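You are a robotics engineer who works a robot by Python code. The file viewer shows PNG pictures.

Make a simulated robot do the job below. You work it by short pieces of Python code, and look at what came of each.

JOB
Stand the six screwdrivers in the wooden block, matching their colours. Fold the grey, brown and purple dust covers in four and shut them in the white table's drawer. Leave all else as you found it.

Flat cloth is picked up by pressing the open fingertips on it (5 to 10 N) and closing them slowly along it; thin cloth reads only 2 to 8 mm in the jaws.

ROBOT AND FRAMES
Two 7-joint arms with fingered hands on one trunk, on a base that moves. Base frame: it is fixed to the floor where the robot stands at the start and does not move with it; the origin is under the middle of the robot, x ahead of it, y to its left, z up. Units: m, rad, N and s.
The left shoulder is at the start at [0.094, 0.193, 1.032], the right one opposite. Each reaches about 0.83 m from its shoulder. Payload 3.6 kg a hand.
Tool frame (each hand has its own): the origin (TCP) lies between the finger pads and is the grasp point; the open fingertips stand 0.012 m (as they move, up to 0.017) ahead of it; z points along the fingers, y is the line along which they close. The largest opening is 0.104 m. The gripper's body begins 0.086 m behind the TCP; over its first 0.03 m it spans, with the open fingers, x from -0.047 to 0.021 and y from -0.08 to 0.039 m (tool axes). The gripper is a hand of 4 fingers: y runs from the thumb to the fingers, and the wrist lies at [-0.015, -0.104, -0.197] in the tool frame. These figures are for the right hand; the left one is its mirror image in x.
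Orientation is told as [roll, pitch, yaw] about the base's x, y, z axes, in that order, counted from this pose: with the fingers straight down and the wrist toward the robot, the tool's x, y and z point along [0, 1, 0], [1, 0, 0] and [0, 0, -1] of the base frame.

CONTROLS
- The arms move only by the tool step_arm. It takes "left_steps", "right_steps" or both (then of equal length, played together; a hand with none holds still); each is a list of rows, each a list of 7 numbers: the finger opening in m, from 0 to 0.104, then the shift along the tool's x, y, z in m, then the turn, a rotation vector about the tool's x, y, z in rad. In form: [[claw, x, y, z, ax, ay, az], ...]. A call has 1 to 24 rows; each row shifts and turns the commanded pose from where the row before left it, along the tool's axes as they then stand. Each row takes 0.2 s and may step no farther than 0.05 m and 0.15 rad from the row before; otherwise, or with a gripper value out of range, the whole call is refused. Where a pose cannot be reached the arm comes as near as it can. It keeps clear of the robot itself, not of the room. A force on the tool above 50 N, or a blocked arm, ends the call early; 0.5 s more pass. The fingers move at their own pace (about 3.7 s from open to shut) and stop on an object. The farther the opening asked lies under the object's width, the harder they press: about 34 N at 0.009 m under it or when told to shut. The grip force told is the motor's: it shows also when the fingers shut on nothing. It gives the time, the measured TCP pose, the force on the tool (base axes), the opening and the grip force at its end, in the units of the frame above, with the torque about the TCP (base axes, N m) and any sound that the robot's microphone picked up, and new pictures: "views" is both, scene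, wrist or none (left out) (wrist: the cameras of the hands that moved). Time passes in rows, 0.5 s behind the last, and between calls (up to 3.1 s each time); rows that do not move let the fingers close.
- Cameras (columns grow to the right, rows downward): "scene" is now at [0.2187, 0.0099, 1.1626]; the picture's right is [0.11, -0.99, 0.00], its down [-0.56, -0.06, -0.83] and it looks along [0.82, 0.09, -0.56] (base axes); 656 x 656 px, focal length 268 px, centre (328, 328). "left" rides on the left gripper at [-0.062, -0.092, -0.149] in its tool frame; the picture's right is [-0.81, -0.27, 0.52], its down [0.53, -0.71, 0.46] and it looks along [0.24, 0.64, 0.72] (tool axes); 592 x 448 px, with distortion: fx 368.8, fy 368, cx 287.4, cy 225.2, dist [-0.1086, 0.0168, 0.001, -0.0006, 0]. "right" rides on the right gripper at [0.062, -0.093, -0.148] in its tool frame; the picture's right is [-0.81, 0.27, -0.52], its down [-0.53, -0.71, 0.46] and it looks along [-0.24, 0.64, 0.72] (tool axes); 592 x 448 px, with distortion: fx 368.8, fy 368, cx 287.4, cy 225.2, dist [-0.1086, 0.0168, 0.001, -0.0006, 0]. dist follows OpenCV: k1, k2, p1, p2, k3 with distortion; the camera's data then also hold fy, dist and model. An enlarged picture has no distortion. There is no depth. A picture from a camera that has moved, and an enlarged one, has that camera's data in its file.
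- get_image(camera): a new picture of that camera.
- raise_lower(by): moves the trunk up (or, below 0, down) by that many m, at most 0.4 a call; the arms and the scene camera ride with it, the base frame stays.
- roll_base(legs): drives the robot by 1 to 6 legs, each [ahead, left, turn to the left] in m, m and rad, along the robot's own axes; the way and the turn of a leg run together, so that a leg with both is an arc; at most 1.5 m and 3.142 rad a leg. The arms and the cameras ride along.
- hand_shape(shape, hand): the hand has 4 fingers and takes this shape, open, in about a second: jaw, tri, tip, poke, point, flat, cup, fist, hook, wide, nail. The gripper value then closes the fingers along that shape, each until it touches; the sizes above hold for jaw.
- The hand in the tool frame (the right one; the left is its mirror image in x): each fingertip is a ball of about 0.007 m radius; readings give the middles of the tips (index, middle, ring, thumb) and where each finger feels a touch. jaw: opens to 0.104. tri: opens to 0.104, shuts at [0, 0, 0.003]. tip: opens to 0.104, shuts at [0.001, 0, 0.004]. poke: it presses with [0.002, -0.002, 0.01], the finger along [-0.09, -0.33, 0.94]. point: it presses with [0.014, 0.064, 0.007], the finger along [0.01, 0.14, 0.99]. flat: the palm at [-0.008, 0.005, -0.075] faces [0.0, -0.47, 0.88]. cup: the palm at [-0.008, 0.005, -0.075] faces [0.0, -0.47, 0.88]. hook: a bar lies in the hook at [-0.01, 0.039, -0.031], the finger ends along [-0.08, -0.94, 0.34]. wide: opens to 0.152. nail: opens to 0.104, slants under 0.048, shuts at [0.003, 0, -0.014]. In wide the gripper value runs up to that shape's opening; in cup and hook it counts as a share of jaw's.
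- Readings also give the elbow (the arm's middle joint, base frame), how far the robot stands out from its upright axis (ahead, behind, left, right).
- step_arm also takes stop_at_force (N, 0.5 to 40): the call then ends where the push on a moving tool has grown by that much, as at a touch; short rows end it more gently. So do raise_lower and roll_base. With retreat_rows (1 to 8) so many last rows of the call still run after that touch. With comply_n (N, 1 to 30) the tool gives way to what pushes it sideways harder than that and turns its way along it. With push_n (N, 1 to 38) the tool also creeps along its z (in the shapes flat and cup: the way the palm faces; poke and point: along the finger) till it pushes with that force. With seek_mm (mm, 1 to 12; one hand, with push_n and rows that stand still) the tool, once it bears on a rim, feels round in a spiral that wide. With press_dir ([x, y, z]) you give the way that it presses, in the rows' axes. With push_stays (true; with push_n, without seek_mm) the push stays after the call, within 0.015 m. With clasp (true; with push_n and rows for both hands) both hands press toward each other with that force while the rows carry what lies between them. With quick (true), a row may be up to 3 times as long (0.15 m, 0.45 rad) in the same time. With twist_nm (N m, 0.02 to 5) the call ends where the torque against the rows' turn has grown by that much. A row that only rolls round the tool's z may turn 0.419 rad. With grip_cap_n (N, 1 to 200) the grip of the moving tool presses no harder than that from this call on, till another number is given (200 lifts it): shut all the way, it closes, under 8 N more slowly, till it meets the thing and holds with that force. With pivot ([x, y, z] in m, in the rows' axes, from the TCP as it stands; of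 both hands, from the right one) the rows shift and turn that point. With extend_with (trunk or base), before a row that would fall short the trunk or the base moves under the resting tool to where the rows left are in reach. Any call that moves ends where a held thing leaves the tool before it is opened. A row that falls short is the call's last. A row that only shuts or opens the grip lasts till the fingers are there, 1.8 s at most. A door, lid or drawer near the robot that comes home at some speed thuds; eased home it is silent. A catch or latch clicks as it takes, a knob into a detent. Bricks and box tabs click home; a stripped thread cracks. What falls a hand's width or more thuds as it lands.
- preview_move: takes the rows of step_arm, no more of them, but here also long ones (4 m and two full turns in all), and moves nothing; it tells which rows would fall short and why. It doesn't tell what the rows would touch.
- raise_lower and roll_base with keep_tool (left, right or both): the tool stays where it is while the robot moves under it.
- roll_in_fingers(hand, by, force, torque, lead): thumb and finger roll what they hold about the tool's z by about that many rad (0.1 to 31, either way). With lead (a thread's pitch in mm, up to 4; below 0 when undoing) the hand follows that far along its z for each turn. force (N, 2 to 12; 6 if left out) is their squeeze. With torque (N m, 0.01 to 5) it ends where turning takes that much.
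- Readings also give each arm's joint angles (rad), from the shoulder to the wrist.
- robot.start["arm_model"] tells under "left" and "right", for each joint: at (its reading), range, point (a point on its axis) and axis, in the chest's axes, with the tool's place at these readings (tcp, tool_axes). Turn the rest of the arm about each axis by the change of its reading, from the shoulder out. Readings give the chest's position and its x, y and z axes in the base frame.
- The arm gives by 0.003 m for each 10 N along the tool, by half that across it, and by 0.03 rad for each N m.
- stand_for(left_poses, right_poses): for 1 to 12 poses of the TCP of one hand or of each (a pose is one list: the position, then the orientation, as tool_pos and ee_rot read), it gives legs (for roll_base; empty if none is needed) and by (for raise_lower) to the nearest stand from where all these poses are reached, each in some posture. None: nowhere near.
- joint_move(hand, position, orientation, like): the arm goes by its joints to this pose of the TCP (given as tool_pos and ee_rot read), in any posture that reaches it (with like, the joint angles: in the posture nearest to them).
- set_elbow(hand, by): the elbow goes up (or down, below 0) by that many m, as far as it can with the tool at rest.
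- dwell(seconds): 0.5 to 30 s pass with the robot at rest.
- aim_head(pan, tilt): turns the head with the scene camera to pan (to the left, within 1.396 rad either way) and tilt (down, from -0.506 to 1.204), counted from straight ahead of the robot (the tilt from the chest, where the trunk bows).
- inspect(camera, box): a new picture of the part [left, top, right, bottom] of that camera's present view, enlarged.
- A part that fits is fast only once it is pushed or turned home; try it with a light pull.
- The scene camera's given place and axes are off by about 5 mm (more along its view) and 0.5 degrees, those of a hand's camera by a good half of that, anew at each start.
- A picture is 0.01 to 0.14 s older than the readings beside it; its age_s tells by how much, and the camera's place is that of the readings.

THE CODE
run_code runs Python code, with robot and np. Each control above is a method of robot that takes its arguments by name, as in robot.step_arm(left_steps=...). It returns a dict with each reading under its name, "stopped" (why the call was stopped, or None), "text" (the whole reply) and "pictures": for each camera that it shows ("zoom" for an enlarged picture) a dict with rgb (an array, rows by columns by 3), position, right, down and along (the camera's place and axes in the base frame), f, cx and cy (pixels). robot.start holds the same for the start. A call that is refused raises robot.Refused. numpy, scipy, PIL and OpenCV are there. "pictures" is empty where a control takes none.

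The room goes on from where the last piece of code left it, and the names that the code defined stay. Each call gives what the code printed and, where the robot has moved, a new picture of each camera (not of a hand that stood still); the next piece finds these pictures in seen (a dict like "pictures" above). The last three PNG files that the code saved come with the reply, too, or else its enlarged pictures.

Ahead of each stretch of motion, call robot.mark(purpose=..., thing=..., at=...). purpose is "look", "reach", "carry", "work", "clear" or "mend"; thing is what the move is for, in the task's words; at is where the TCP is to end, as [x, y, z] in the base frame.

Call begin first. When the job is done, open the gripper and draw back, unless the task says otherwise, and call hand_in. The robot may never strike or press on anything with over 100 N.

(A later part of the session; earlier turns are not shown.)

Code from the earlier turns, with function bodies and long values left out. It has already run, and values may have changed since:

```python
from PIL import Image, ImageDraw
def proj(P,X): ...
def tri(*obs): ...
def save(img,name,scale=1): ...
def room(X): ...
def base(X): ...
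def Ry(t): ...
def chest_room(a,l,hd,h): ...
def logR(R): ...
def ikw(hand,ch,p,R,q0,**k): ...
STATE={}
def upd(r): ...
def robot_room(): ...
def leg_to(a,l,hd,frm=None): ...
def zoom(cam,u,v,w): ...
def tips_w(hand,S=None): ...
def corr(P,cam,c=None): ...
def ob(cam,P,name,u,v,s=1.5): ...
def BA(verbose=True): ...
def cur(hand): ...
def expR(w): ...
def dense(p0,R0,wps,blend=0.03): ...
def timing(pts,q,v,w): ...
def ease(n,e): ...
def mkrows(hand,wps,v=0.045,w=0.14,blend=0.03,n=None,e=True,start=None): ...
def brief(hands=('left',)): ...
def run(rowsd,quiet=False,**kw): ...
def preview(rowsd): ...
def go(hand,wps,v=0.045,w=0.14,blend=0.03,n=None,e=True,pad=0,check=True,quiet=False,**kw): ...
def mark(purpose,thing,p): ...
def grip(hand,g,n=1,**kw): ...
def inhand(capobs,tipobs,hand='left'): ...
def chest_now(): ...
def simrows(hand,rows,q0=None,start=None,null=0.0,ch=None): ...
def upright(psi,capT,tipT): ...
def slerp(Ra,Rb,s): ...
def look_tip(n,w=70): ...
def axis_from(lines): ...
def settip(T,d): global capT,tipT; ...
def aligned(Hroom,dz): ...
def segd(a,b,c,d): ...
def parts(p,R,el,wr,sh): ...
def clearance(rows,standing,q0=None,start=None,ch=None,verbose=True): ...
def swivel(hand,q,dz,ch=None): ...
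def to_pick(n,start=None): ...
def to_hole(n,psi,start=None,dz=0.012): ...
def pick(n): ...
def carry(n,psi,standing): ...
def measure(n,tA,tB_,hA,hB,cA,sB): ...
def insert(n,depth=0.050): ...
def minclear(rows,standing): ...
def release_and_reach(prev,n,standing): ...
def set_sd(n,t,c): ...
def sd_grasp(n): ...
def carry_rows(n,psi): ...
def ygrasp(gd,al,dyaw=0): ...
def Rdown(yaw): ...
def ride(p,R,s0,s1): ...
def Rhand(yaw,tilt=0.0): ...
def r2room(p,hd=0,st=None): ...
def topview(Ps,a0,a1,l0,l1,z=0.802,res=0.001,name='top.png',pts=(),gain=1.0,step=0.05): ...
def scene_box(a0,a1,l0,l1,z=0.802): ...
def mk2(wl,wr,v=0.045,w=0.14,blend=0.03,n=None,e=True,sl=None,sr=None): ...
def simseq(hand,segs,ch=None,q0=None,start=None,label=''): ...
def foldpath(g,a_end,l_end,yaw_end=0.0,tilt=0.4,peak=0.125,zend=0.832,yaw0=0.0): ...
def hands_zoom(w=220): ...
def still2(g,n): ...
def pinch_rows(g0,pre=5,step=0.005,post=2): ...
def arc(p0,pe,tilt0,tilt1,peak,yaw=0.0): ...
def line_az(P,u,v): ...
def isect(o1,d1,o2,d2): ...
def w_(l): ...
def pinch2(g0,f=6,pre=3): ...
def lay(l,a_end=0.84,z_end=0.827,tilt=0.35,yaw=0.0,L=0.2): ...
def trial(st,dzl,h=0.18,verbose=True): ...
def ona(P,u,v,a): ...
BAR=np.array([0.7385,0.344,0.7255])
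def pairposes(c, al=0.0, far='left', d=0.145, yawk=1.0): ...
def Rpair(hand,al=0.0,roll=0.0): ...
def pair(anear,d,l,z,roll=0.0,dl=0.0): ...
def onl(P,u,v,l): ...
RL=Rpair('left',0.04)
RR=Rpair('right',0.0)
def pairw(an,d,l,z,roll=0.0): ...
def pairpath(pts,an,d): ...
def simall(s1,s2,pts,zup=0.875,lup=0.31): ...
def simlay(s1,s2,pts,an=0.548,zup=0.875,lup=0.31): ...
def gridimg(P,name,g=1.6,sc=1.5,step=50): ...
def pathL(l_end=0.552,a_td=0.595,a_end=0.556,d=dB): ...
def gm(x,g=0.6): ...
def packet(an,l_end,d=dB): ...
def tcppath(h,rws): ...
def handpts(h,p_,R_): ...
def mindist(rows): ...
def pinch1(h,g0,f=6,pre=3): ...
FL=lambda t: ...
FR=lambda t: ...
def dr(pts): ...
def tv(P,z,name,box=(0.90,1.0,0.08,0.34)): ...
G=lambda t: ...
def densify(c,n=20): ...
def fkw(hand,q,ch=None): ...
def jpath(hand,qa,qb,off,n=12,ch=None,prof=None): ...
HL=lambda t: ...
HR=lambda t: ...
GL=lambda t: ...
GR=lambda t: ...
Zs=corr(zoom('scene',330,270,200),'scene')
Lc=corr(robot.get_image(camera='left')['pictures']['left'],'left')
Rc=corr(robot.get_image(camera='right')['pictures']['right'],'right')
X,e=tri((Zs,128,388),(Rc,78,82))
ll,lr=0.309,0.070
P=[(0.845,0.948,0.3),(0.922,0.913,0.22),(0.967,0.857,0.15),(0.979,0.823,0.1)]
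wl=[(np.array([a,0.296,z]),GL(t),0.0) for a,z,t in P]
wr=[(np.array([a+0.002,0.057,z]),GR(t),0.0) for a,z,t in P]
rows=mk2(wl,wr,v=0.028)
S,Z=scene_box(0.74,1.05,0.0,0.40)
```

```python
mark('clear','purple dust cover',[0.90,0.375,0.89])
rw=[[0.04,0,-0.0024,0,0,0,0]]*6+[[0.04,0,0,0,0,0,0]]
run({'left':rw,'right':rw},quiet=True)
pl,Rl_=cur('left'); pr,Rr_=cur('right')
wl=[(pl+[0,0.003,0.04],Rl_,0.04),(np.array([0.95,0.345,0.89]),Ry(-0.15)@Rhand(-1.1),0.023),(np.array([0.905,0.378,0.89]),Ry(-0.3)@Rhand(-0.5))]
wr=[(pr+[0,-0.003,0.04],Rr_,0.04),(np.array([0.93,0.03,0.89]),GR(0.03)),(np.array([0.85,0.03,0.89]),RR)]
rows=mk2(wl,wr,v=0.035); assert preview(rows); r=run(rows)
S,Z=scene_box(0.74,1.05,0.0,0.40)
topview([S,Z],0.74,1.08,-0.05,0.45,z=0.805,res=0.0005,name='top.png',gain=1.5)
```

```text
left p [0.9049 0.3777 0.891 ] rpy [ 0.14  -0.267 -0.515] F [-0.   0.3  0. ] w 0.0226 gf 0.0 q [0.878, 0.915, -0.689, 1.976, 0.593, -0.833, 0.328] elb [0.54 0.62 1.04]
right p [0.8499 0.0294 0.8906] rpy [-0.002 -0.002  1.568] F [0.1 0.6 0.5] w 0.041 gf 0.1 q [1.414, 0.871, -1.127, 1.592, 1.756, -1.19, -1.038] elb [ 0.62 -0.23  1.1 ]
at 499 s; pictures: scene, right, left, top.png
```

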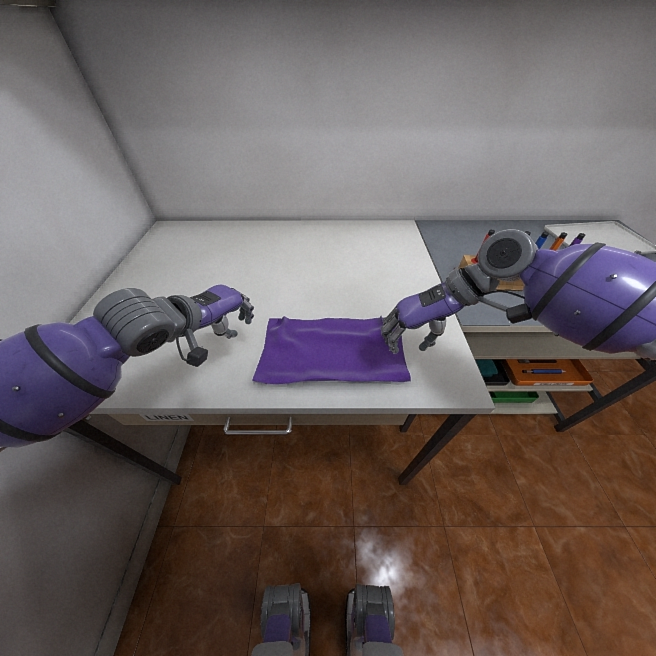

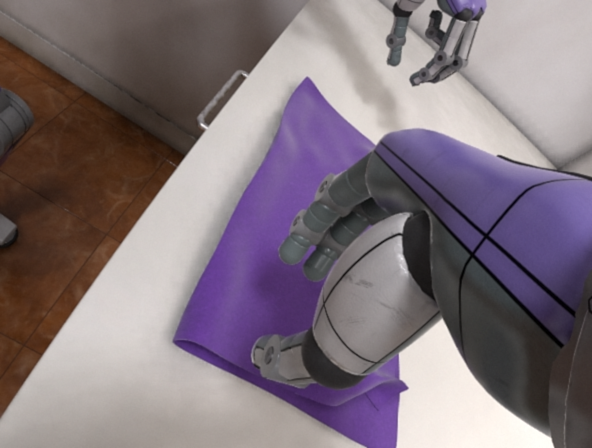

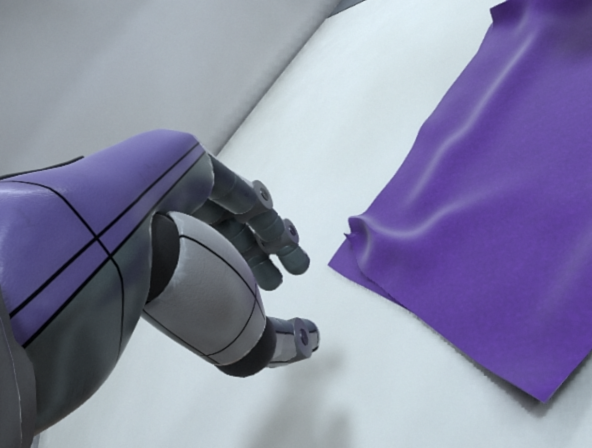

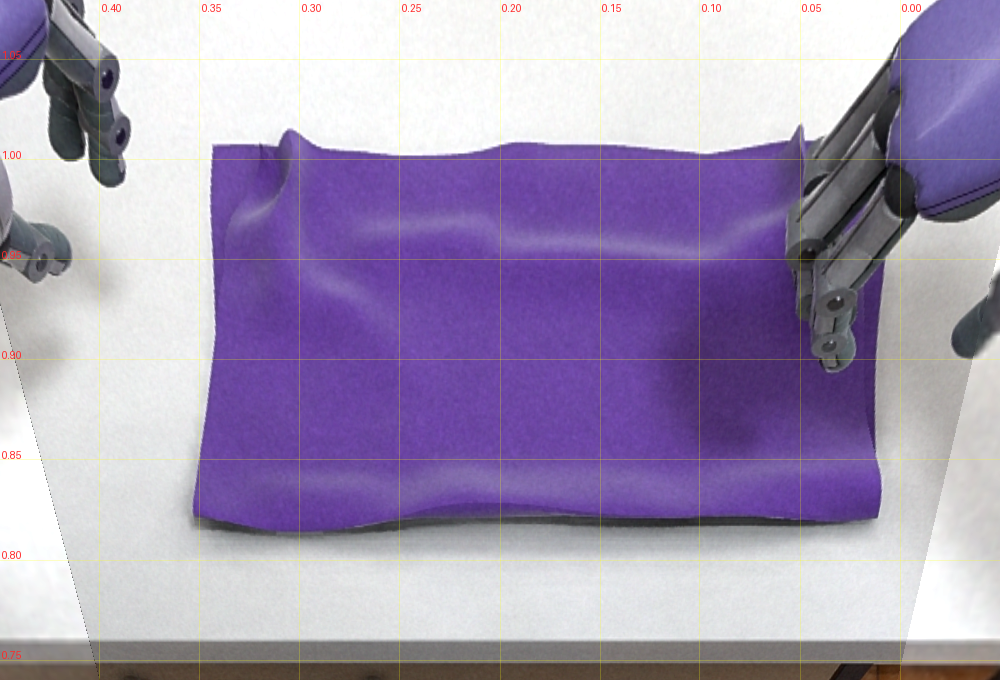

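```python
Rh=Rhand(0,0.8); hp=np.array(BAR)+Rh[:,2]*0.010+[-0.001,0,0]; preg=hp-Rh[:,2]*0.036
mark('reach','drawer',hp)
r=upd(robot.roll_base(legs=[leg_to(0.147,0.153,0.0)])); print(r['stopped'],robot_room()); brief(('left','right'))
wl=[(np.array([0.685,0.344,0.80]),Rhand(-0.1,0.68),0.023),(preg-Rh[:,2]*0.02,Rh),(preg,Rh)]
simseq('left',[wl,[(hp,Rh)],[(np.array([0.433,0.344,0.713]),Rh)]])
rows={'left':mkrows('left',wl,v=0.035)}; print(preview(rows))
```

```text
None [0.1587 0.1541 0.004 ]
left p [0.6917 0.3425 0.891 ] rpy [ 0.141 -0.267 -0.516] F [-0.   0.6 -0.2] w 0.0226 gf 0.0 q [0.876, 0.916, -0.689, 1.976, 0.595, -0.831, 0.326] elb [0.32 0.58 1.04]
right p [ 0.6373 -0.0058  0.8909] rpy [-0.002 -0.002  1.569] F [-0.5  0.7  0.5] w 0.041 gf 0.1 q [1.414, 0.871, -1.127, 1.592, 1.756, -1.192, -1.04] elb [ 0.41 -0.26  1.1 ]
 left [0.72 0.34 0.74] [ 0.39 -0.04  0.09  1.38 -0.73  0.13  0.67] m 0.36 e 0.000 elb [0.23 0.34 0.9 ] l[0.34 0.58] zmin 0.90 wr [0.5  0.36 0.81]
 left [0.74 0.34 0.72] [ 0.52 -0.1   0.2   1.15 -0.75  0.26  0.59] m 0.30 e 0.000 elb [0.27 0.32 0.9 ] l[0.32 0.32] zmin 0.90 wr [0.53 0.36 0.78]
 left [0.43 0.34 0.71] [-0.34 -0.25  0.28  1.72 -0.67  0.63  0.54] m 0.15 e 0.000 elb [0.02 0.28 0.97] l[0.28 0.32] zmin 0.90 wr [0.22 0.36 0.78]
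True
at 501 s; pictures: scene, right, left
```

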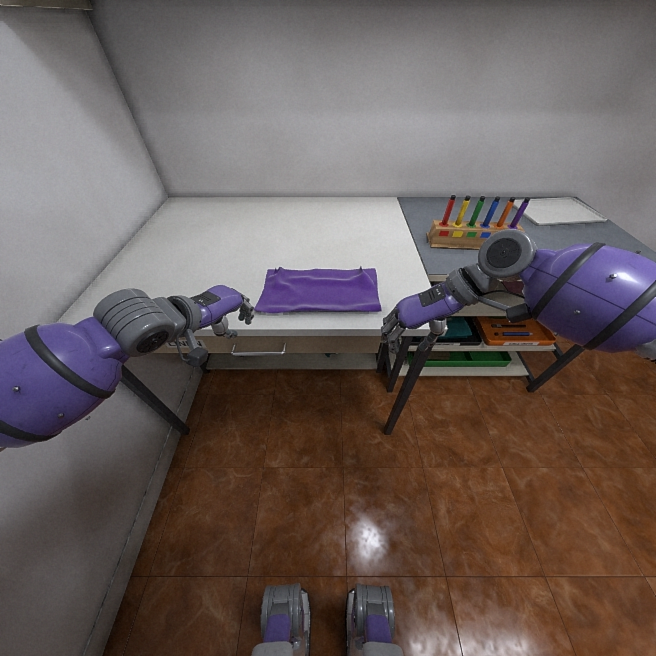

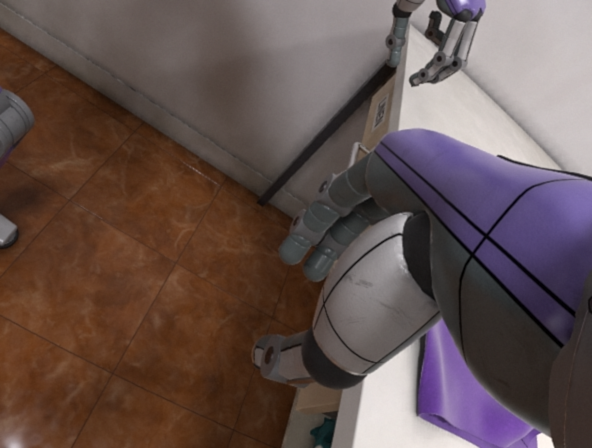

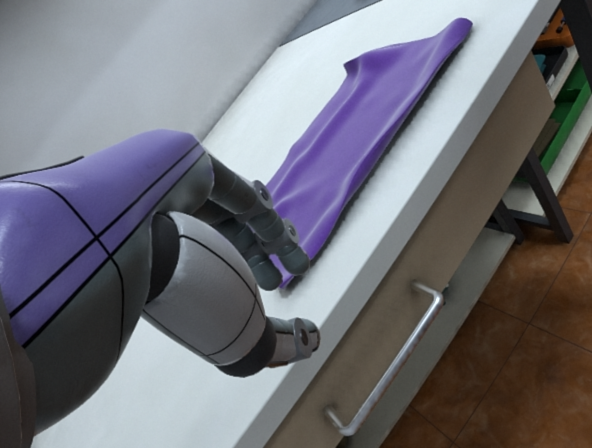

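```python
Lc=corr(robot.get_image(camera='left')['pictures']['left'],'left'); Zs=corr(zoom('scene',258,350,80),'scene')
pts=np.array([base([0.7385,l_,0.7255]) for l_ in (0.29,0.32,0.344,0.37,0.40)])
def dots(P,pts,sc=1.5):
    im=Image.fromarray(gm(P['rgb'],0.7).astype(np.uint8)).resize((int(P['rgb'].shape[1]*sc),int(P['rgb'].shape[0]*sc))); d=ImageDraw.Draw(im)
    for u,v in proj(P,pts)*sc: d.ellipse([u-2,v-2,u+2,v+2],fill='red')
    return np.array(im)
Lz=corr(zoom('left',385,360,200),'left')
A1=dots(Lz,pts,1.0); A2=dots(Zs,pts,1.0)[100:100+A1.shape[0]]; save(np.hstack([A1,A2]),'z1.png')
ch0=chest_now(); q0=np.array(STATE['left_joint angles'])
for seed in ([0.7,0.5,-0.7,1.4,-1.8,-0.4,2.0],[0.6,0.45,-0.6,1.4,1.2,0.4,-1.0],[0.5,0.3,-0.3,1.4,-1.2,-0.1,1.3],[0.5,0.35,-0.35,1.4,0.9,0.3,-0.7]):
    qT,e,m,pts_=ikw('left',ch0,preg,Rh,np.array(seed)); print(qT.round(2),round(e,4),round(m,2),pts_[3].round(2))
    simseq('left',[[(hp,Rh)],[(np.array([0.433,0.344,0.713]),Rh)]],q0=qT,start=(preg,Rh))
```

```text
[ 0.54  0.48 -0.67  1.38 -1.46 -0.54  2.06] 0.0 0.88 [0.27 0.47 0.93]
 left [0.74 0.34 0.72] [ 0.66  0.41 -0.73  1.15 -1.63 -0.55  2.28] m 0.72 e 0.000 elb [0.3  0.45 0.93] l[0.45 0.45] zmin 0.93 wr [0.53 0.36 0.78]
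 left [0.43 0.34 0.71] [-0.1   0.68 -0.79  1.72 -1.84 -1.03  2.3 ] m 0.70 e 0.000 elb [0.1  0.53 0.98] l[0.46 0.53] zmin 0.93 wr [0.22 0.36 0.78]
[ 0.43  0.28 -0.33  1.38  1.38  0.3  -1.05] 0.0 0.68 [0.24 0.42 0.91]
 left [0.74 0.34 0.72] [ 0.57  0.31 -0.49  1.15  1.26  0.41 -0.8 ] m 0.71 e 0.000 elb [0.28 0.43 0.92] l[0.43 0.43] zmin 0.92 wr [0.53 0.36 0.78]
 left [0.43 0.34 0.71] [-0.25  0.53 -0.53  1.72  1.08  0.84 -0.74] m 0.72 e 0.000 elb [0.06 0.49 0.98] l[0.43 0.49] zmin 0.91 wr [0.22 0.36 0.78]
[ 0.39 -0.02  0.07  1.38 -0.61  0.12  0.58] 0.0 0.38 [0.23 0.34 0.9 ]
 left [0.74 0.34 0.72] [ 0.51 -0.07  0.17  1.15 -0.64  0.25  0.51] m 0.33 e 0.000 elb [0.27 0.33 0.9 ] l[0.33 0.33] zmin 0.90 wr [0.53 0.36 0.78]
 left [0.43 0.34 0.71] [-0.35 -0.21  0.24  1.72 -0.57  0.6   0.47] m 0.20 e 0.000 elb [0.02 0.29 0.97] l[0.29 0.33] zmin 0.90 wr [0.22 0.36 0.78]
[ 0.4   0.19 -0.21  1.38  1.15  0.21 -0.93] 0.0 0.59 [0.24 0.4  0.9 ]
 left [0.74 0.34 0.72] [ 0.55  0.26 -0.39  1.15  1.12  0.35 -0.75] m 0.66 e 0.000 elb [0.28 0.42 0.91] l[0.42 0.42] zmin 0.91 wr [0.53 0.36 0.78]
 left [0.43 0.34 0.71] [-0.29  0.46 -0.43  1.72  0.97  0.77 -0.68] m 0.67 e 0.000 elb [0.05 0.47 0.98] l[0.42 0.47] zmin 0.91 wr [0.22 0.36 0.78]
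at 501 s; pictures: z1.png
```

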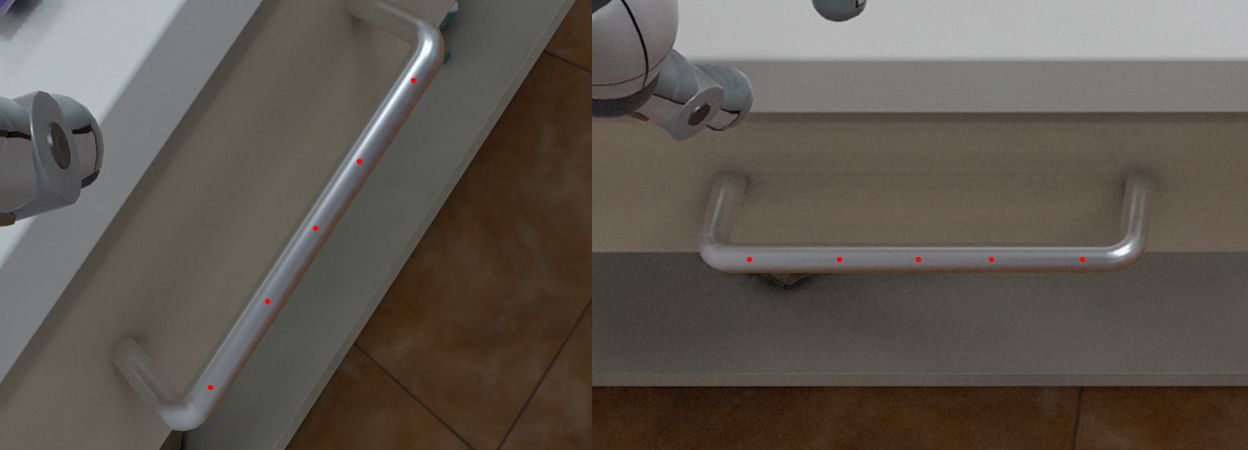

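```python
pre2=preg-Rh[:,2]*0.015
qT,e,m,pts_=ikw('left',ch0,pre2,Rh,np.array([0.48,0.38,-0.48,1.45,1.45,0.35,-1.05])); print(qT.round(2),pts_[3].round(2))
for f in np.linspace(0,1,7): p_,R_,_=fkw('left',q0+(qT-q0)*f); print(p_.round(3),R_[:,2].round(2),R_[:,1].round(2))
jp=jpath('left',q0,qT,[-0.015,0,0.0]); jp[-1]=(pre2,Rh)
wl=[(p_,R_,0.023) for p_,R_ in jp]+[(preg,Rh)]
q,st=simseq('left',[wl]); simseq('left',[[(hp,Rh)],[(np.array([0.433,0.344,0.713]),Rh)]],q0=q,start=st)
rows={'left':mkrows('left',wl,v=0.03,w=0.11,blend=0.008)}; print(len(rows['left']),preview(rows))
print([tuple(p_.round(3)) for p_,_ in tcppath('left',rows['left'])])
```

```text
[ 0.37  0.27 -0.29  1.47  1.48  0.27 -1.18] [0.23 0.42 0.91]
[0.692 0.342 0.891] [ 0.3  -0.01 -0.95] [ 0.84 -0.48  0.26]
[0.696 0.297 0.878] [ 0.35 -0.17 -0.92] [ 0.74 -0.55  0.38]
[0.705 0.268 0.871] [ 0.43 -0.31 -0.85] [ 0.67 -0.53  0.53]
[0.717 0.258 0.864] [ 0.54 -0.37 -0.76] [ 0.62 -0.43  0.65]
[0.728 0.27  0.847] [ 0.65 -0.34 -0.68] [ 0.61 -0.29  0.74]
[0.729 0.301 0.811] [ 0.73 -0.21 -0.65] [ 0.63 -0.14  0.76]
[0.708 0.344 0.754] [ 0.72 -0.   -0.7 ] [ 0.7  -0.    0.72]
 left [0.72 0.34 0.74] [ 0.38  0.05 -0.03  1.38  0.23  0.1  -0.17] m 0.45 e 0.000 elb [0.23 0.36 0.9 ] l[0.36 0.58] zmin 0.90 wr [0.5  0.36 0.81]
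 left [0.74 0.34 0.72] [ 0.51  0.07 -0.06  1.15  0.24  0.22 -0.15] m 0.47 e 0.000 elb [0.27 0.37 0.9 ] l[0.37 0.37] zmin 0.90 wr [0.53 0.36 0.78]
 left [0.43 0.34 0.71] [-0.38  0.1  -0.06  1.72  0.22  0.54 -0.14] m 0.47 e 0.000 elb [0.01 0.38 0.98] l[0.37 0.38] zmin 0.90 wr [0.22 0.36 0.78]
14 True
[(np.float64(0.689), np.float64(0.329), np.float64(0.887)), (np.float64(0.687), np.float64(0.307), np.float64(0.88)), (np.float64(0.687), np.float64(0.287), np.float64(0.875)), (np.float64(0.69), np.float64(0.27), np.float64(0.872)), (np.float64(0.696), np.float64(0.26), np.float64(0.868)), (np.float64(0.703), np.float64(0.258), np.float64(0.863)), (np.float64(0.71), np.float64(0.264), np.float64(0.854)), (np.float64(0.716), np.float64(0.274), np.float64(0.842)), (np.float64(0.719), np.float64(0.288), np.float64(0.827)), (np.float64(0.719), np.float64(0.303), np.float64(0.809)), (np.float64(0.716), np.float64(0.319), np.float64(0.788)), (np.float64(0.711), np.float64(0.335), np.float64(0.766)), (np.float64(0.712), np.float64(0.344), np.float64(0.75)), (np.float64(0.719), np.float64(0.344), np.float64(0.744))]
at 501 s; pictures: scene
```

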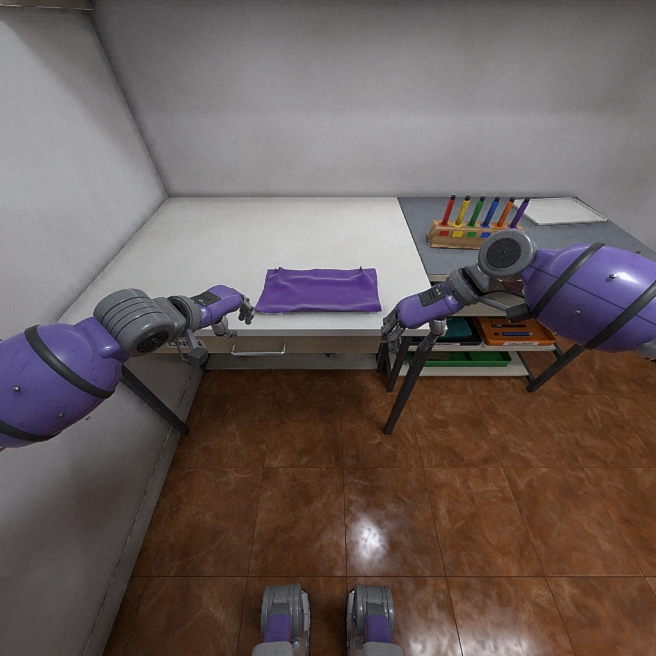

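```python
cands={}
for y1,t1,y2 in [(-0.5,0.6,-0.25),(-0.4,0.75,-0.2),(-0.6,0.7,-0.3),(-0.3,0.8,-0.1)]:
    w=[(np.array([0.688,0.335,0.83]),Ry(-t1)@Rhand(y1),0.023),(np.array([0.697,0.34,0.78]),Ry(-0.82)@Rhand(y2)),(pre2,Rh),(preg,Rh)]
    print('--',y1,t1,y2); q,st=simseq('left',[w]); simseq('left',[[(hp,Rh),(np.array([0.433,0.344,0.713]),Rh)]],q0=q,start=st); cands[(y1,t1,y2)]=w
```

```text
-- -0.5 0.6 -0.25
 left [0.72 0.34 0.74] [ 0.39 -0.01  0.05  1.38 -0.49  0.11  0.47] m 0.39 e 0.000 elb [0.23 0.34 0.9 ] l[0.34 0.58] zmin 0.90 wr [0.5  0.36 0.81]
 left [0.43 0.34 0.71] [-0.36 -0.15  0.19  1.72 -0.45  0.58  0.38] m 0.25 e 0.000 elb [0.01 0.3  0.97] l[0.30 0.34] zmin 0.90 wr [0.22 0.36 0.78]
-- -0.4 0.75 -0.2
 left [0.72 0.34 0.74] [ 0.39 -0.02  0.06  1.38 -0.56  0.12  0.53] m 0.38 e 0.000 elb [0.23 0.34 0.9 ] l[0.34 0.58] zmin 0.90 wr [0.5  0.36 0.81]
 left [0.43 0.34 0.71] [-0.36 -0.18  0.21  1.72 -0.52  0.59  0.43] m 0.22 e 0.000 elb [0.02 0.3  0.97] l[0.30 0.33] zmin 0.90 wr [0.22 0.36 0.78]
-- -0.6 0.7 -0.3
 left [0.72 0.34 0.74] [ 0.38  0.    0.04  1.38 -0.37  0.11  0.36] m 0.40 e 0.000 elb [0.23 0.35 0.9 ] l[0.35 0.58] zmin 0.90 wr [0.5  0.36 0.81]
 left [0.43 0.34 0.71] [-0.37 -0.11  0.14  1.72 -0.35  0.56  0.3 ] m 0.29 e 0.000 elb [0.01 0.32 0.97] l[0.32 0.34] zmin 0.90 wr [0.22 0.36 0.78]
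-- -0.3 0.8 -0.1
 left [0.72 0.34 0.74] [ 0.39 -0.03  0.08  1.38 -0.63  0.12  0.59] m 0.37 e 0.000 elb [0.23 0.34 0.9 ] l[0.34 0.58] zmin 0.90 wr [0.5  0.36 0.81]
 left [0.43 0.34 0.71] [-0.35 -0.21  0.24  1.72 -0.58  0.61  0.48] m 0.19 e 0.000 elb [0.02 0.29 0.97] l[0.29 0.33] zmin 0.90 wr [0.22 0.36 0.78]
at 501 s; pictures: none, as the robot has not moved
```

```python
jp=jpath('left',q0,qT,[-0.022,0.045,0.0]); jp[-1]=(pre2,Rh)
wl=[(p_,R_,0.023) for p_,R_ in jp]+[(preg,Rh)]
q,st=simseq('left',[wl]); qe,_=simseq('left',[[(hp,Rh),(np.array([0.433,0.344,0.713]),Rh)]],q0=q,start=st)
rows={'left':mkrows('left',wl,v=0.03,w=0.11,blend=0.008)}
assert preview(rows) and qe[1]>-0.02
r=run(rows)
a=corr(zoom('left',300,310,200),'left'); save(dots(a,pts,1.3),'z1.png')
```

```text
left [0.72 0.34 0.74] [ 0.38  0.06 -0.03  1.38  0.25  0.1  -0.19] m 0.46 e 0.000 elb [0.23 0.36 0.9 ] l[0.36 0.59] zmin 0.90 wr [0.5  0.36 0.81]
 left [0.43 0.34 0.71] [-0.38  0.11 -0.07  1.72  0.24  0.54 -0.16] m 0.47 e 0.000 elb [0.01 0.38 0.98] l[0.37 0.38] zmin 0.90 wr [0.22 0.36 0.78]
left p [0.7191 0.3443 0.7427] rpy [-0.004 -0.801  0.   ] F [-0.4  0.4 -0.6] w 0.0226 gf 0.1 q [0.386, 0.065, -0.04, 1.377, 0.293, 0.11, -0.222] elb [0.23 0.36 0.9 ]
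at 504 s; pictures: scene, left, z1.png
```

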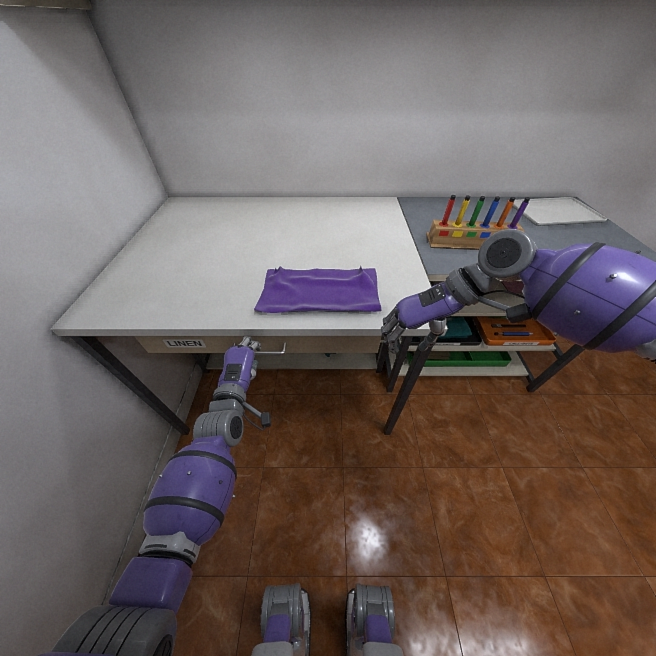

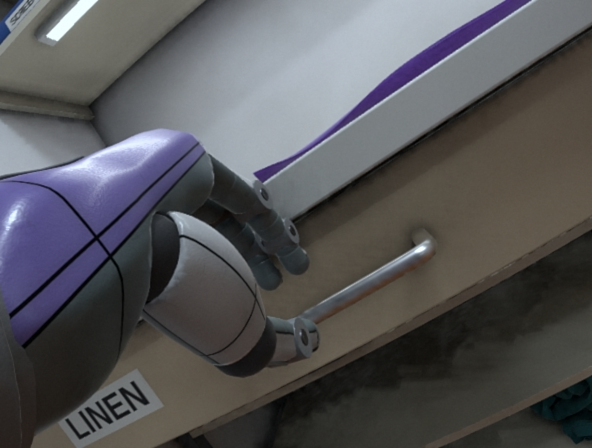

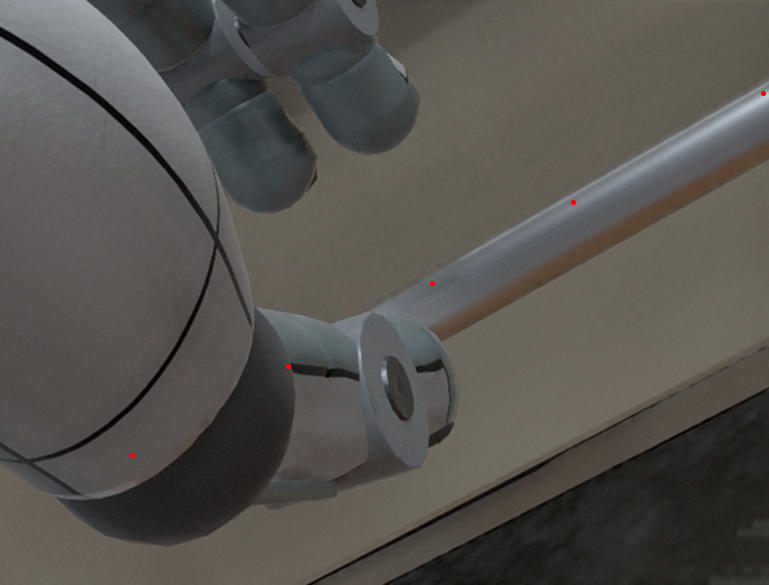

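```python
r=go('left',[(hp+[0,0,-0.002],Rh,0.023)],n=3,e=False,stop_at_force=6)
print(r.get('left_touch'))
r=grip('left',0.0,1); print(r.get('left_touch'))
p_,R_=cur('left')
if 0.004<STATE['left_grip_width']<0.016:
    mark('work','drawer',[0.433,0.344,p_[2]])
    r=go('left',[(np.array([0.428,p_[1],p_[2]]),R_,0.0)],v=0.022)
    print(r.get('left_touch'))
```

```text
left p [0.744  0.3436 0.7173] rpy [-0.004 -0.803 -0.   ] F [-2.5  0.3 -0.4] w 0.0226 gf 0.1 q [0.508, 0.08, -0.087, 1.143, 0.298, 0.229, -0.192] elb [0.27 0.37 0.9 ]
[None, [0.0071, 0.051, -0.0255], None, None]
left p [0.7463 0.3435 0.713 ] rpy [ 0.007 -0.794 -0.007] F [ 7.  -0.4 -1.1] w 0.0 gf 33.5 q [0.518, 0.079, -0.087, 1.124, 0.295, 0.229, -0.197] elb [0.27 0.37 0.9 ]
[[-0.0075, 0.0054, -0.0052], [0.0073, 0.0037, -0.0014], None, [0.0001, -0.0007, -0.005]]
at 508 s; pictures: scene, left
```

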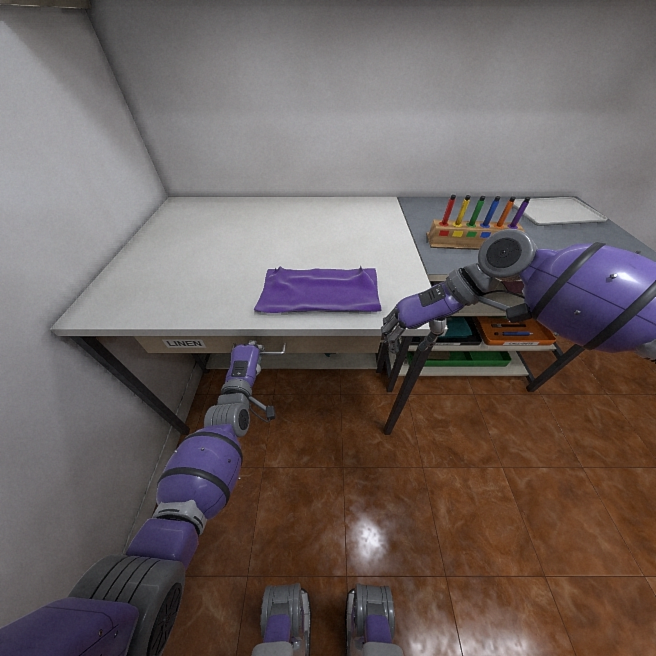

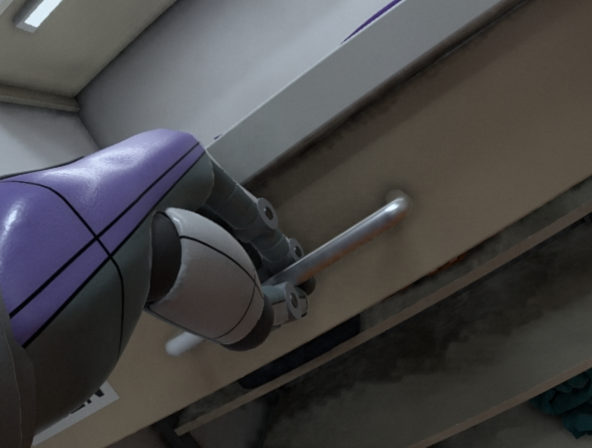

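```python
p_,R_=cur('left')
mark('work','drawer',[0.433,0.344,p_[2]])
r=go('left',[(np.array([0.427,p_[1],p_[2]]),R_,0.0)],v=0.022)
print(r.get('left_touch'))
S,Z=scene_box(0.45,0.78,0.03,0.66,z=0.70)
topview([S,Z],0.40,0.80,0.02,0.68,z=0.71,res=0.0007,name='top.png',gain=1.7)
```

```text
left p [0.4326 0.3432 0.7124] rpy [ 0.007 -0.796 -0.007] F [17.9 -0.5 -3.9] w 0.0 gf 33.7 q [-0.384, 0.117, -0.073, 1.721, 0.253, 0.545, -0.176] elb [0.01 0.38 0.98]
[[-0.0077, 0.0076, -0.005], [0.0077, 0.0053, -0.0027], None, [-0.0004, 0.0001, -0.0046]]
at 512 s; pictures: scene, left, top.png
```

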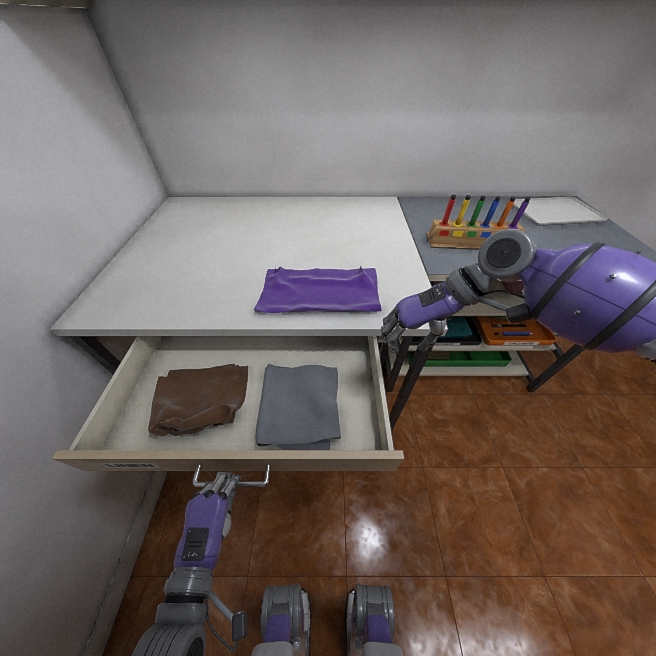

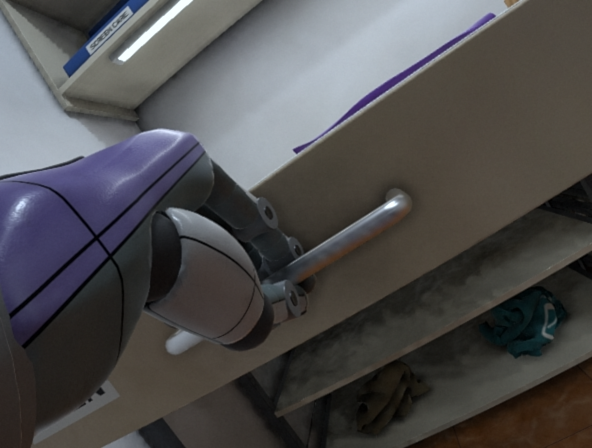

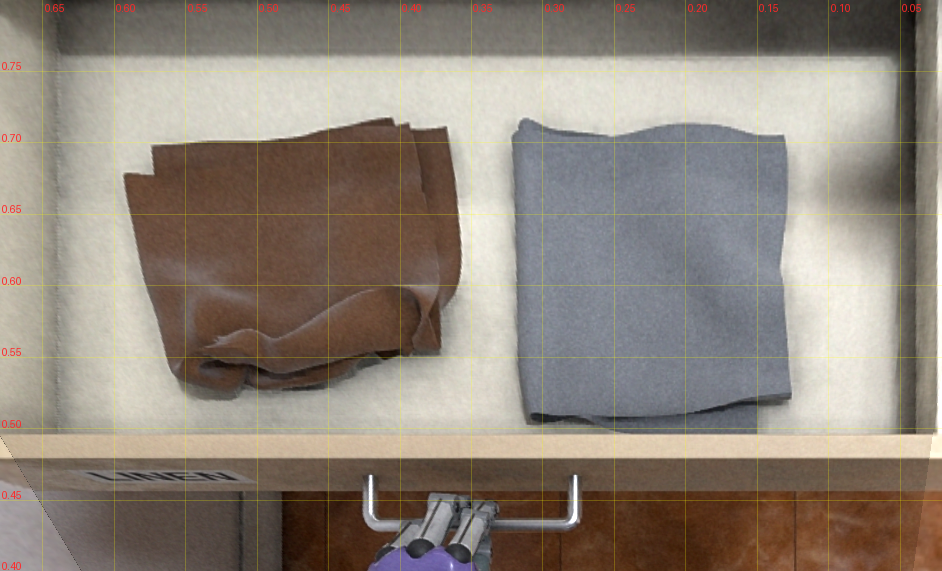

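```python
s0=robot_room(); s1=(0.335,0.13,-0.2); s2=(0.14,0.165,-0.10)
PP={'left':np.array([0.977,0.178,0.8155]),'right':np.array([0.848,0.180,0.8155])}
tl=ride(np.array([0.93,0.215,0.89]),RL,s1,s0); tr=ride(np.array([0.815,0.15,0.89]),RR,s1,s0); print(tl[0],tr[0])
p_,R_=cur('left'); ch0=chest_now()
w0=[(p_+[0.004,0,0]-R_[:,2]*0.04,R_,0.024),(p_+[-0.028,0,0.085],R_)]
qa,sta=simseq('left',[w0])
qT,e,m,pts_=ikw('left',ch0,tl[0],tl[1],np.array([1.3,0.5,-0.8,1.1,1.5,-1.3,-1.1])); print(qT.round(2),e,pts_[3].round(2))
jp=jpath('left',qa,qT,[0,0,0.05],n=14); jp[-1]=tl
for a_,b_ in jp: print(a_.round(3),b_[:,2].round(2))
wl=w0+[(a_,b_,0.04) for a_,b_ in jp]; wr=[tr+(0.04,)]
ql,_=simseq('left',[wl]); qr,_=simseq('right',[wr])
Pl=[(0.56,0.36,0.97,0),(0.552,0.365,0.925,0),(0.55,0.335,0.895,0.02),(0.55,0.29,0.865,0.05),(0.55,0.225,0.805,0.12),(0.55,0.172,0.758,0.19),(0.55,0.145,0.742,0.21)]
for h,q,t_,Rr in (('left',ql,tl,RL),('right',qr,tr,RR)):
    q,st=simseq(h,[[(PP[h]+[0,0,0.03],Rr),(PP[h],Rr)],[(PP[h]+[0,0,0.2],Rr)]],ch=chest_room(*s1,0.18),q0=q,start=ride(*t_,s0,s1))
    st=ride(*st,s1,s2); print('  ride',st[0].round(3))
    W=[pairw(a,0.126,l,z,r_) for a,l,z,r_ in Pl]; w=[x[0 if h=='left' else 1] for x in W]
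    simseq(h,[w[:2],w[2:]],ch=chest_room(*s2,0.18),q0=q,start=st)
```

```text
[0.7243 0.3568 0.89  ] [0.6246 0.27   0.89  ]
 left [0.4  0.34 0.8 ] [-0.63  0.11 -0.03  2.09  0.26  0.42 -0.21] m 0.42 e 0.000 elb [-0.04  0.38  1.03] l[0.38 0.38] zmin 1.00 wr [0.19 0.36 0.86]
[ 1.39  0.72 -0.92  1.24  1.63 -1.27 -1.1 ] 1.9287166850224197e-16 [0.43 0.54 1.09]
[0.439 0.319 0.793] [ 0.7  -0.09 -0.71]
[0.473 0.293 0.783] [ 0.66 -0.16 -0.73]
[0.505 0.266 0.775] [ 0.62 -0.23 -0.75]
[0.533 0.243 0.771] [ 0.56 -0.29 -0.78]
[0.559 0.224 0.768] [ 0.5  -0.32 -0.8 ]
[0.583 0.212 0.768] [ 0.44 -0.33 -0.83]
[0.605 0.208 0.771] [ 0.39 -0.32 -0.87]
[0.626 0.212 0.776] [ 0.33 -0.29 -0.9 ]
[0.647 0.223 0.785] [ 0.28 -0.24 -0.93]
[0.666 0.241 0.798] [ 0.24 -0.18 -0.95]
[0.685 0.265 0.816] [ 0.2  -0.12 -0.97]
[0.702 0.294 0.839] [ 0.15 -0.06 -0.99]
[0.715 0.325 0.866] [ 0.11 -0.02 -0.99]
[0.724 0.357 0.89 ] [ 0.04  0.01 -1.  ]
 left [0.72 0.36 0.89] [ 1.76  0.81 -1.59  1.24  2.07 -0.98 -1.19] m 0.42 e 0.000 elb [0.44 0.55 1.16] l[0.38 0.56] zmin 0.94 wr [0.71 0.46 1.09]
 right [0.62 0.27 0.89] [ 1.54  0.19 -1.29  1.33  1.54 -1.15 -0.79] m 0.59 e 0.000 elb [ 0.5  -0.07  1.08] l[-0.25 -0.07] zmin 1.08 wr [0.66 0.17 1.09]
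 left [0.98 0.18 0.82] [ 1.64  0.47 -1.54  0.67  2.15 -1.03 -1.47] m 0.64 e 0.000 elb [0.72 0.37 1.11] l[0.37 0.43] zmin 1.11 wr [0.98 0.28 1.01]
 left [0.98 0.18 1.02] [ 2.    0.65 -1.56  1.02  2.11 -1.22 -1.1 ] m 0.73 e 0.000 elb [0.73 0.42 1.21] l[0.38 0.42] zmin 1.12 wr [0.98 0.28 1.21]
  ride [0.774 0.277 1.016]
 left [0.68 0.36 0.92] [ 1.82  1.04 -1.59  1.45  2.11 -1.09 -1.27] m 0.75 e 0.000 elb [0.42 0.58 1.18] l[0.51 0.58] zmin 1.18 wr [0.69 0.47 1.12]
 left [0.68 0.14 0.74] [ 1.63  0.31 -1.82  1.06  1.77 -0.75 -0.87] m 0.72 e 0.000 elb [0.51 0.39 1.09] l[0.39 0.58] zmin 1.09 wr [0.68 0.21 0.96]
 right [0.85 0.18 0.82] [ 1.48 -0.02 -1.31  0.93  1.55 -1.07 -1.03] m 0.38 e 0.000 elb [ 0.63 -0.09  1.06] l[-0.13 -0.09] zmin 1.06 wr [0.86 0.08 1.01]
 right [0.85 0.18 1.02] [ 1.78  0.05 -1.2   1.2   1.64 -1.32 -0.7 ] m 0.41 e 0.000 elb [ 0.66 -0.12  1.15] l[-0.12 -0.10] zmin 1.07 wr [0.86 0.08 1.21]
  ride [0.645 0.266 1.016]
 right [0.55 0.36 0.92] [ 1.62 -0.06 -1.41  1.42  1.33 -1.06 -0.27] m 0.34 e 0.000 elb [ 0.47 -0.01  1.1 ] l[-0.05 -0.01] zmin 1.10 wr [0.57 0.26 1.12]
 right [0.55 0.14 0.74] [ 1.19  0.53 -1.34  1.46  1.71 -0.77 -1.18] m 0.40 e 0.000 elb [ 0.37 -0.19  1.01] l[-0.19 -0.03] zmin 1.01 wr [0.56 0.   0.91]
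at 512 s; pictures: none, as the robot has not moved
```

```python
opts={}
for nm,mid in {'A':[(np.array([0.405,0.344,0.80]),Rhand(0,0.62)),(np.array([0.47,0.345,0.865]),Rhand(-0.2,0.35)),(np.array([0.6,0.35,0.885]),Rhand(-0.85,0.1))],
               'B':[(np.array([0.405,0.344,0.80]),Rhand(0,0.55)),(np.array([0.47,0.345,0.865]),Rhand(-0.1,0.2)),(np.array([0.6,0.35,0.885]),Rhand(-0.7,0.0))],
               'C':[(np.array([0.405,0.344,0.80]),Rhand(-0.1,0.7)),(np.array([0.47,0.345,0.865]),Ry(-0.5)@Rhand(-0.5)),(np.array([0.6,0.35,0.885]),Ry(-0.25)@Rhand(-1.0))]}.items():
    w=[w0[0]]+[m_+(0.04,) for m_ in mid]+[tl]; opts[nm]=w; print(nm); simseq('left',[w[:2],w[2:3],w[3:]])
```

```text
A
 left [0.4  0.34 0.8 ] [-0.66  0.06  0.01  2.25  0.29  0.11 -0.24] m 0.26 e 0.000 elb [-0.05  0.36  1.04] l[0.36 0.38] zmin 1.00 wr [0.21 0.36 0.9 ]
 left [0.47 0.34 0.86] [-0.34  0.2   0.15  2.51  0.37 -0.83 -0.14] m 0.00 e 0.037 elb [0.02 0.41 0.97] l[0.37 0.41] zmin 0.97 wr [0.31 0.4  1.  ]
 left [0.72 0.36 0.89] [ 1.21  0.54 -0.46  1.24  1.3  -1.52 -1.13] m 0.00 e 0.023 elb [0.43 0.5  1.04] l[0.44 0.55] zmin 0.95 wr [0.71 0.46 1.09]
B
 left [0.4  0.34 0.8 ] [-0.66  0.03  0.03  2.3   0.29 -0.02 -0.25] m 0.21 e 0.000 elb [-0.05  0.36  1.04] l[0.36 0.38] zmin 1.00 wr [0.21 0.36 0.91]
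 left [0.47 0.34 0.86] [-0.2   0.    0.14  2.51  0.23 -1.18 -0.17] m 0.00 e 0.062 elb [0.06 0.35 0.94] l[0.34 0.35] zmin 0.94 wr [0.34 0.38 1.  ]
 left [0.72 0.36 0.89] [ 1.16  0.4  -0.21  1.24  1.08 -1.67 -1.19] m 0.00 e 0.039 elb [0.43 0.46 1.02] l[0.37 0.47] zmin 0.91 wr [0.71 0.46 1.09]
C
 left [0.4  0.34 0.8 ] [-0.65  0.21 -0.01  2.18  0.28  0.26 -0.17] m 0.33 e 0.000 elb [-0.04  0.41  1.04] l[0.38 0.41] zmin 1.00 wr [0.2  0.38 0.88]
 left [0.47 0.34 0.86] [-0.44  0.52  0.08  2.51  0.31 -0.5  -0.17] m 0.00 e 0.007 elb [0.03 0.5  1.01] l[0.42 0.50] zmin 1.01 wr [0.3  0.41 0.99]
 left [0.72 0.36 0.89] [ 1.29  0.65 -0.69  1.24  1.47 -1.38 -1.1 ] m 0.01 e 0.000 elb [0.43 0.52 1.06] l[0.52 0.61] zmin 1.01 wr [0.71 0.46 1.09]
at 512 s; pictures: none, as the robot has not moved
```

```python
wl=[w0[0],(np.array([0.405,0.344,0.795]),Rhand(-0.1,0.72),0.03),(np.array([0.47,0.345,0.832]),Ry(-0.55)@Rhand(-0.5),0.04),(np.array([0.6,0.35,0.865]),Ry(-0.27)@Rhand(-1.0)),tl]
simseq('left',[wl[:3],wl[3:]])
rows=mk2(wl,wr,v=0.04,blend=0.02); print(len(rows['left']),min(mindist(rows))); assert preview(rows)
mark('clear','drawer',[0.405,0.344,0.795])
p_,R_=cur('left')
run({'left':[[0.0]+(R_.T@np.array([0.004,0,0])).tolist()+[0,0,0],[0.024,0,0,0,0,0,0]]})
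mark('reach','purple dust cover',PP['left'])
rows=mk2(wl,wr,v=0.04,blend=0.02); r=run(rows)
if not r['stopped']:
    r=upd(robot.roll_base(legs=[leg_to(*s1)])); print(r['stopped'],robot_room()); brief(('left','right'))
    a=corr(zoom('left',350,330,300),'left'); save(gm(a['rgb'],0.7),'z2.png',1.3)
    topview([a],0.90,1.03,0.08,0.28,z=0.805,res=0.00025,name='top2.png',gain=1.6,pts=[PP['left']],step=0.01)
```

```text
left [0.47 0.34 0.83] [-0.44  0.5   0.02  2.39  0.26 -0.32 -0.2 ] m 0.12 e 0.000 elb [0.02 0.5  1.01] l[0.38 0.50] zmin 0.99 wr [0.29 0.41 0.96]
 left [0.72 0.36 0.89] [ 1.32  0.67 -0.75  1.24  1.51 -1.35 -1.1 ] m 0.12 e 0.000 elb [0.43 0.52 1.07] l[0.52 0.61] zmin 1.01 wr [0.71 0.46 1.09]
15 0.062
left p [0.4294 0.3433 0.7145] rpy [ 0.005 -0.796 -0.005] F [-0.2  0.2 -0.6] w 0.0242 gf 0.0 q [-0.393, 0.117, -0.072, 1.73, 0.253, 0.543, -0.178] elb [0.01 0.38 0.98]
left p [0.7236 0.3578 0.8915] rpy [ 0.04  -0.003 -1.368] F [-0.1  0.4  0. ] w 0.0382 gf 0.1 q [1.29, 0.641, -0.674, 1.227, 1.464, -1.395, -1.11] elb [0.43 0.52 1.06]
right p [0.6247 0.2705 0.8897] rpy [ 0.002 -0.002  1.772] F [-0.2  0.6  0.2] w 0.041 gf 0.0 q [1.541, 0.182, -1.292, 1.319, 1.541, -1.152, -0.796] elb [ 0.5  -0.07  1.08]
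None [ 0.326   0.1285 -0.196 ]
left p [0.929  0.2189 0.8903] rpy [ 0.04  -0.002 -1.562] F [ 0.   0.2 -0.2] w 0.0382 gf 0.1 q [1.288, 0.641, -0.672, 1.225, 1.463, -1.393, -1.11] elb [0.67 0.43 1.06]
right p [0.8145 0.1523 0.8893] rpy [ 0.003 -0.002  1.575] F [ 0.1  0.2 -0.1] w 0.041 gf 0.0 q [1.541, 0.183, -1.292, 1.319, 1.541, -1.152, -0.796] elb [ 0.62 -0.15  1.08]
at 519 s; pictures: scene, right, left, z2.png, top2.png
```

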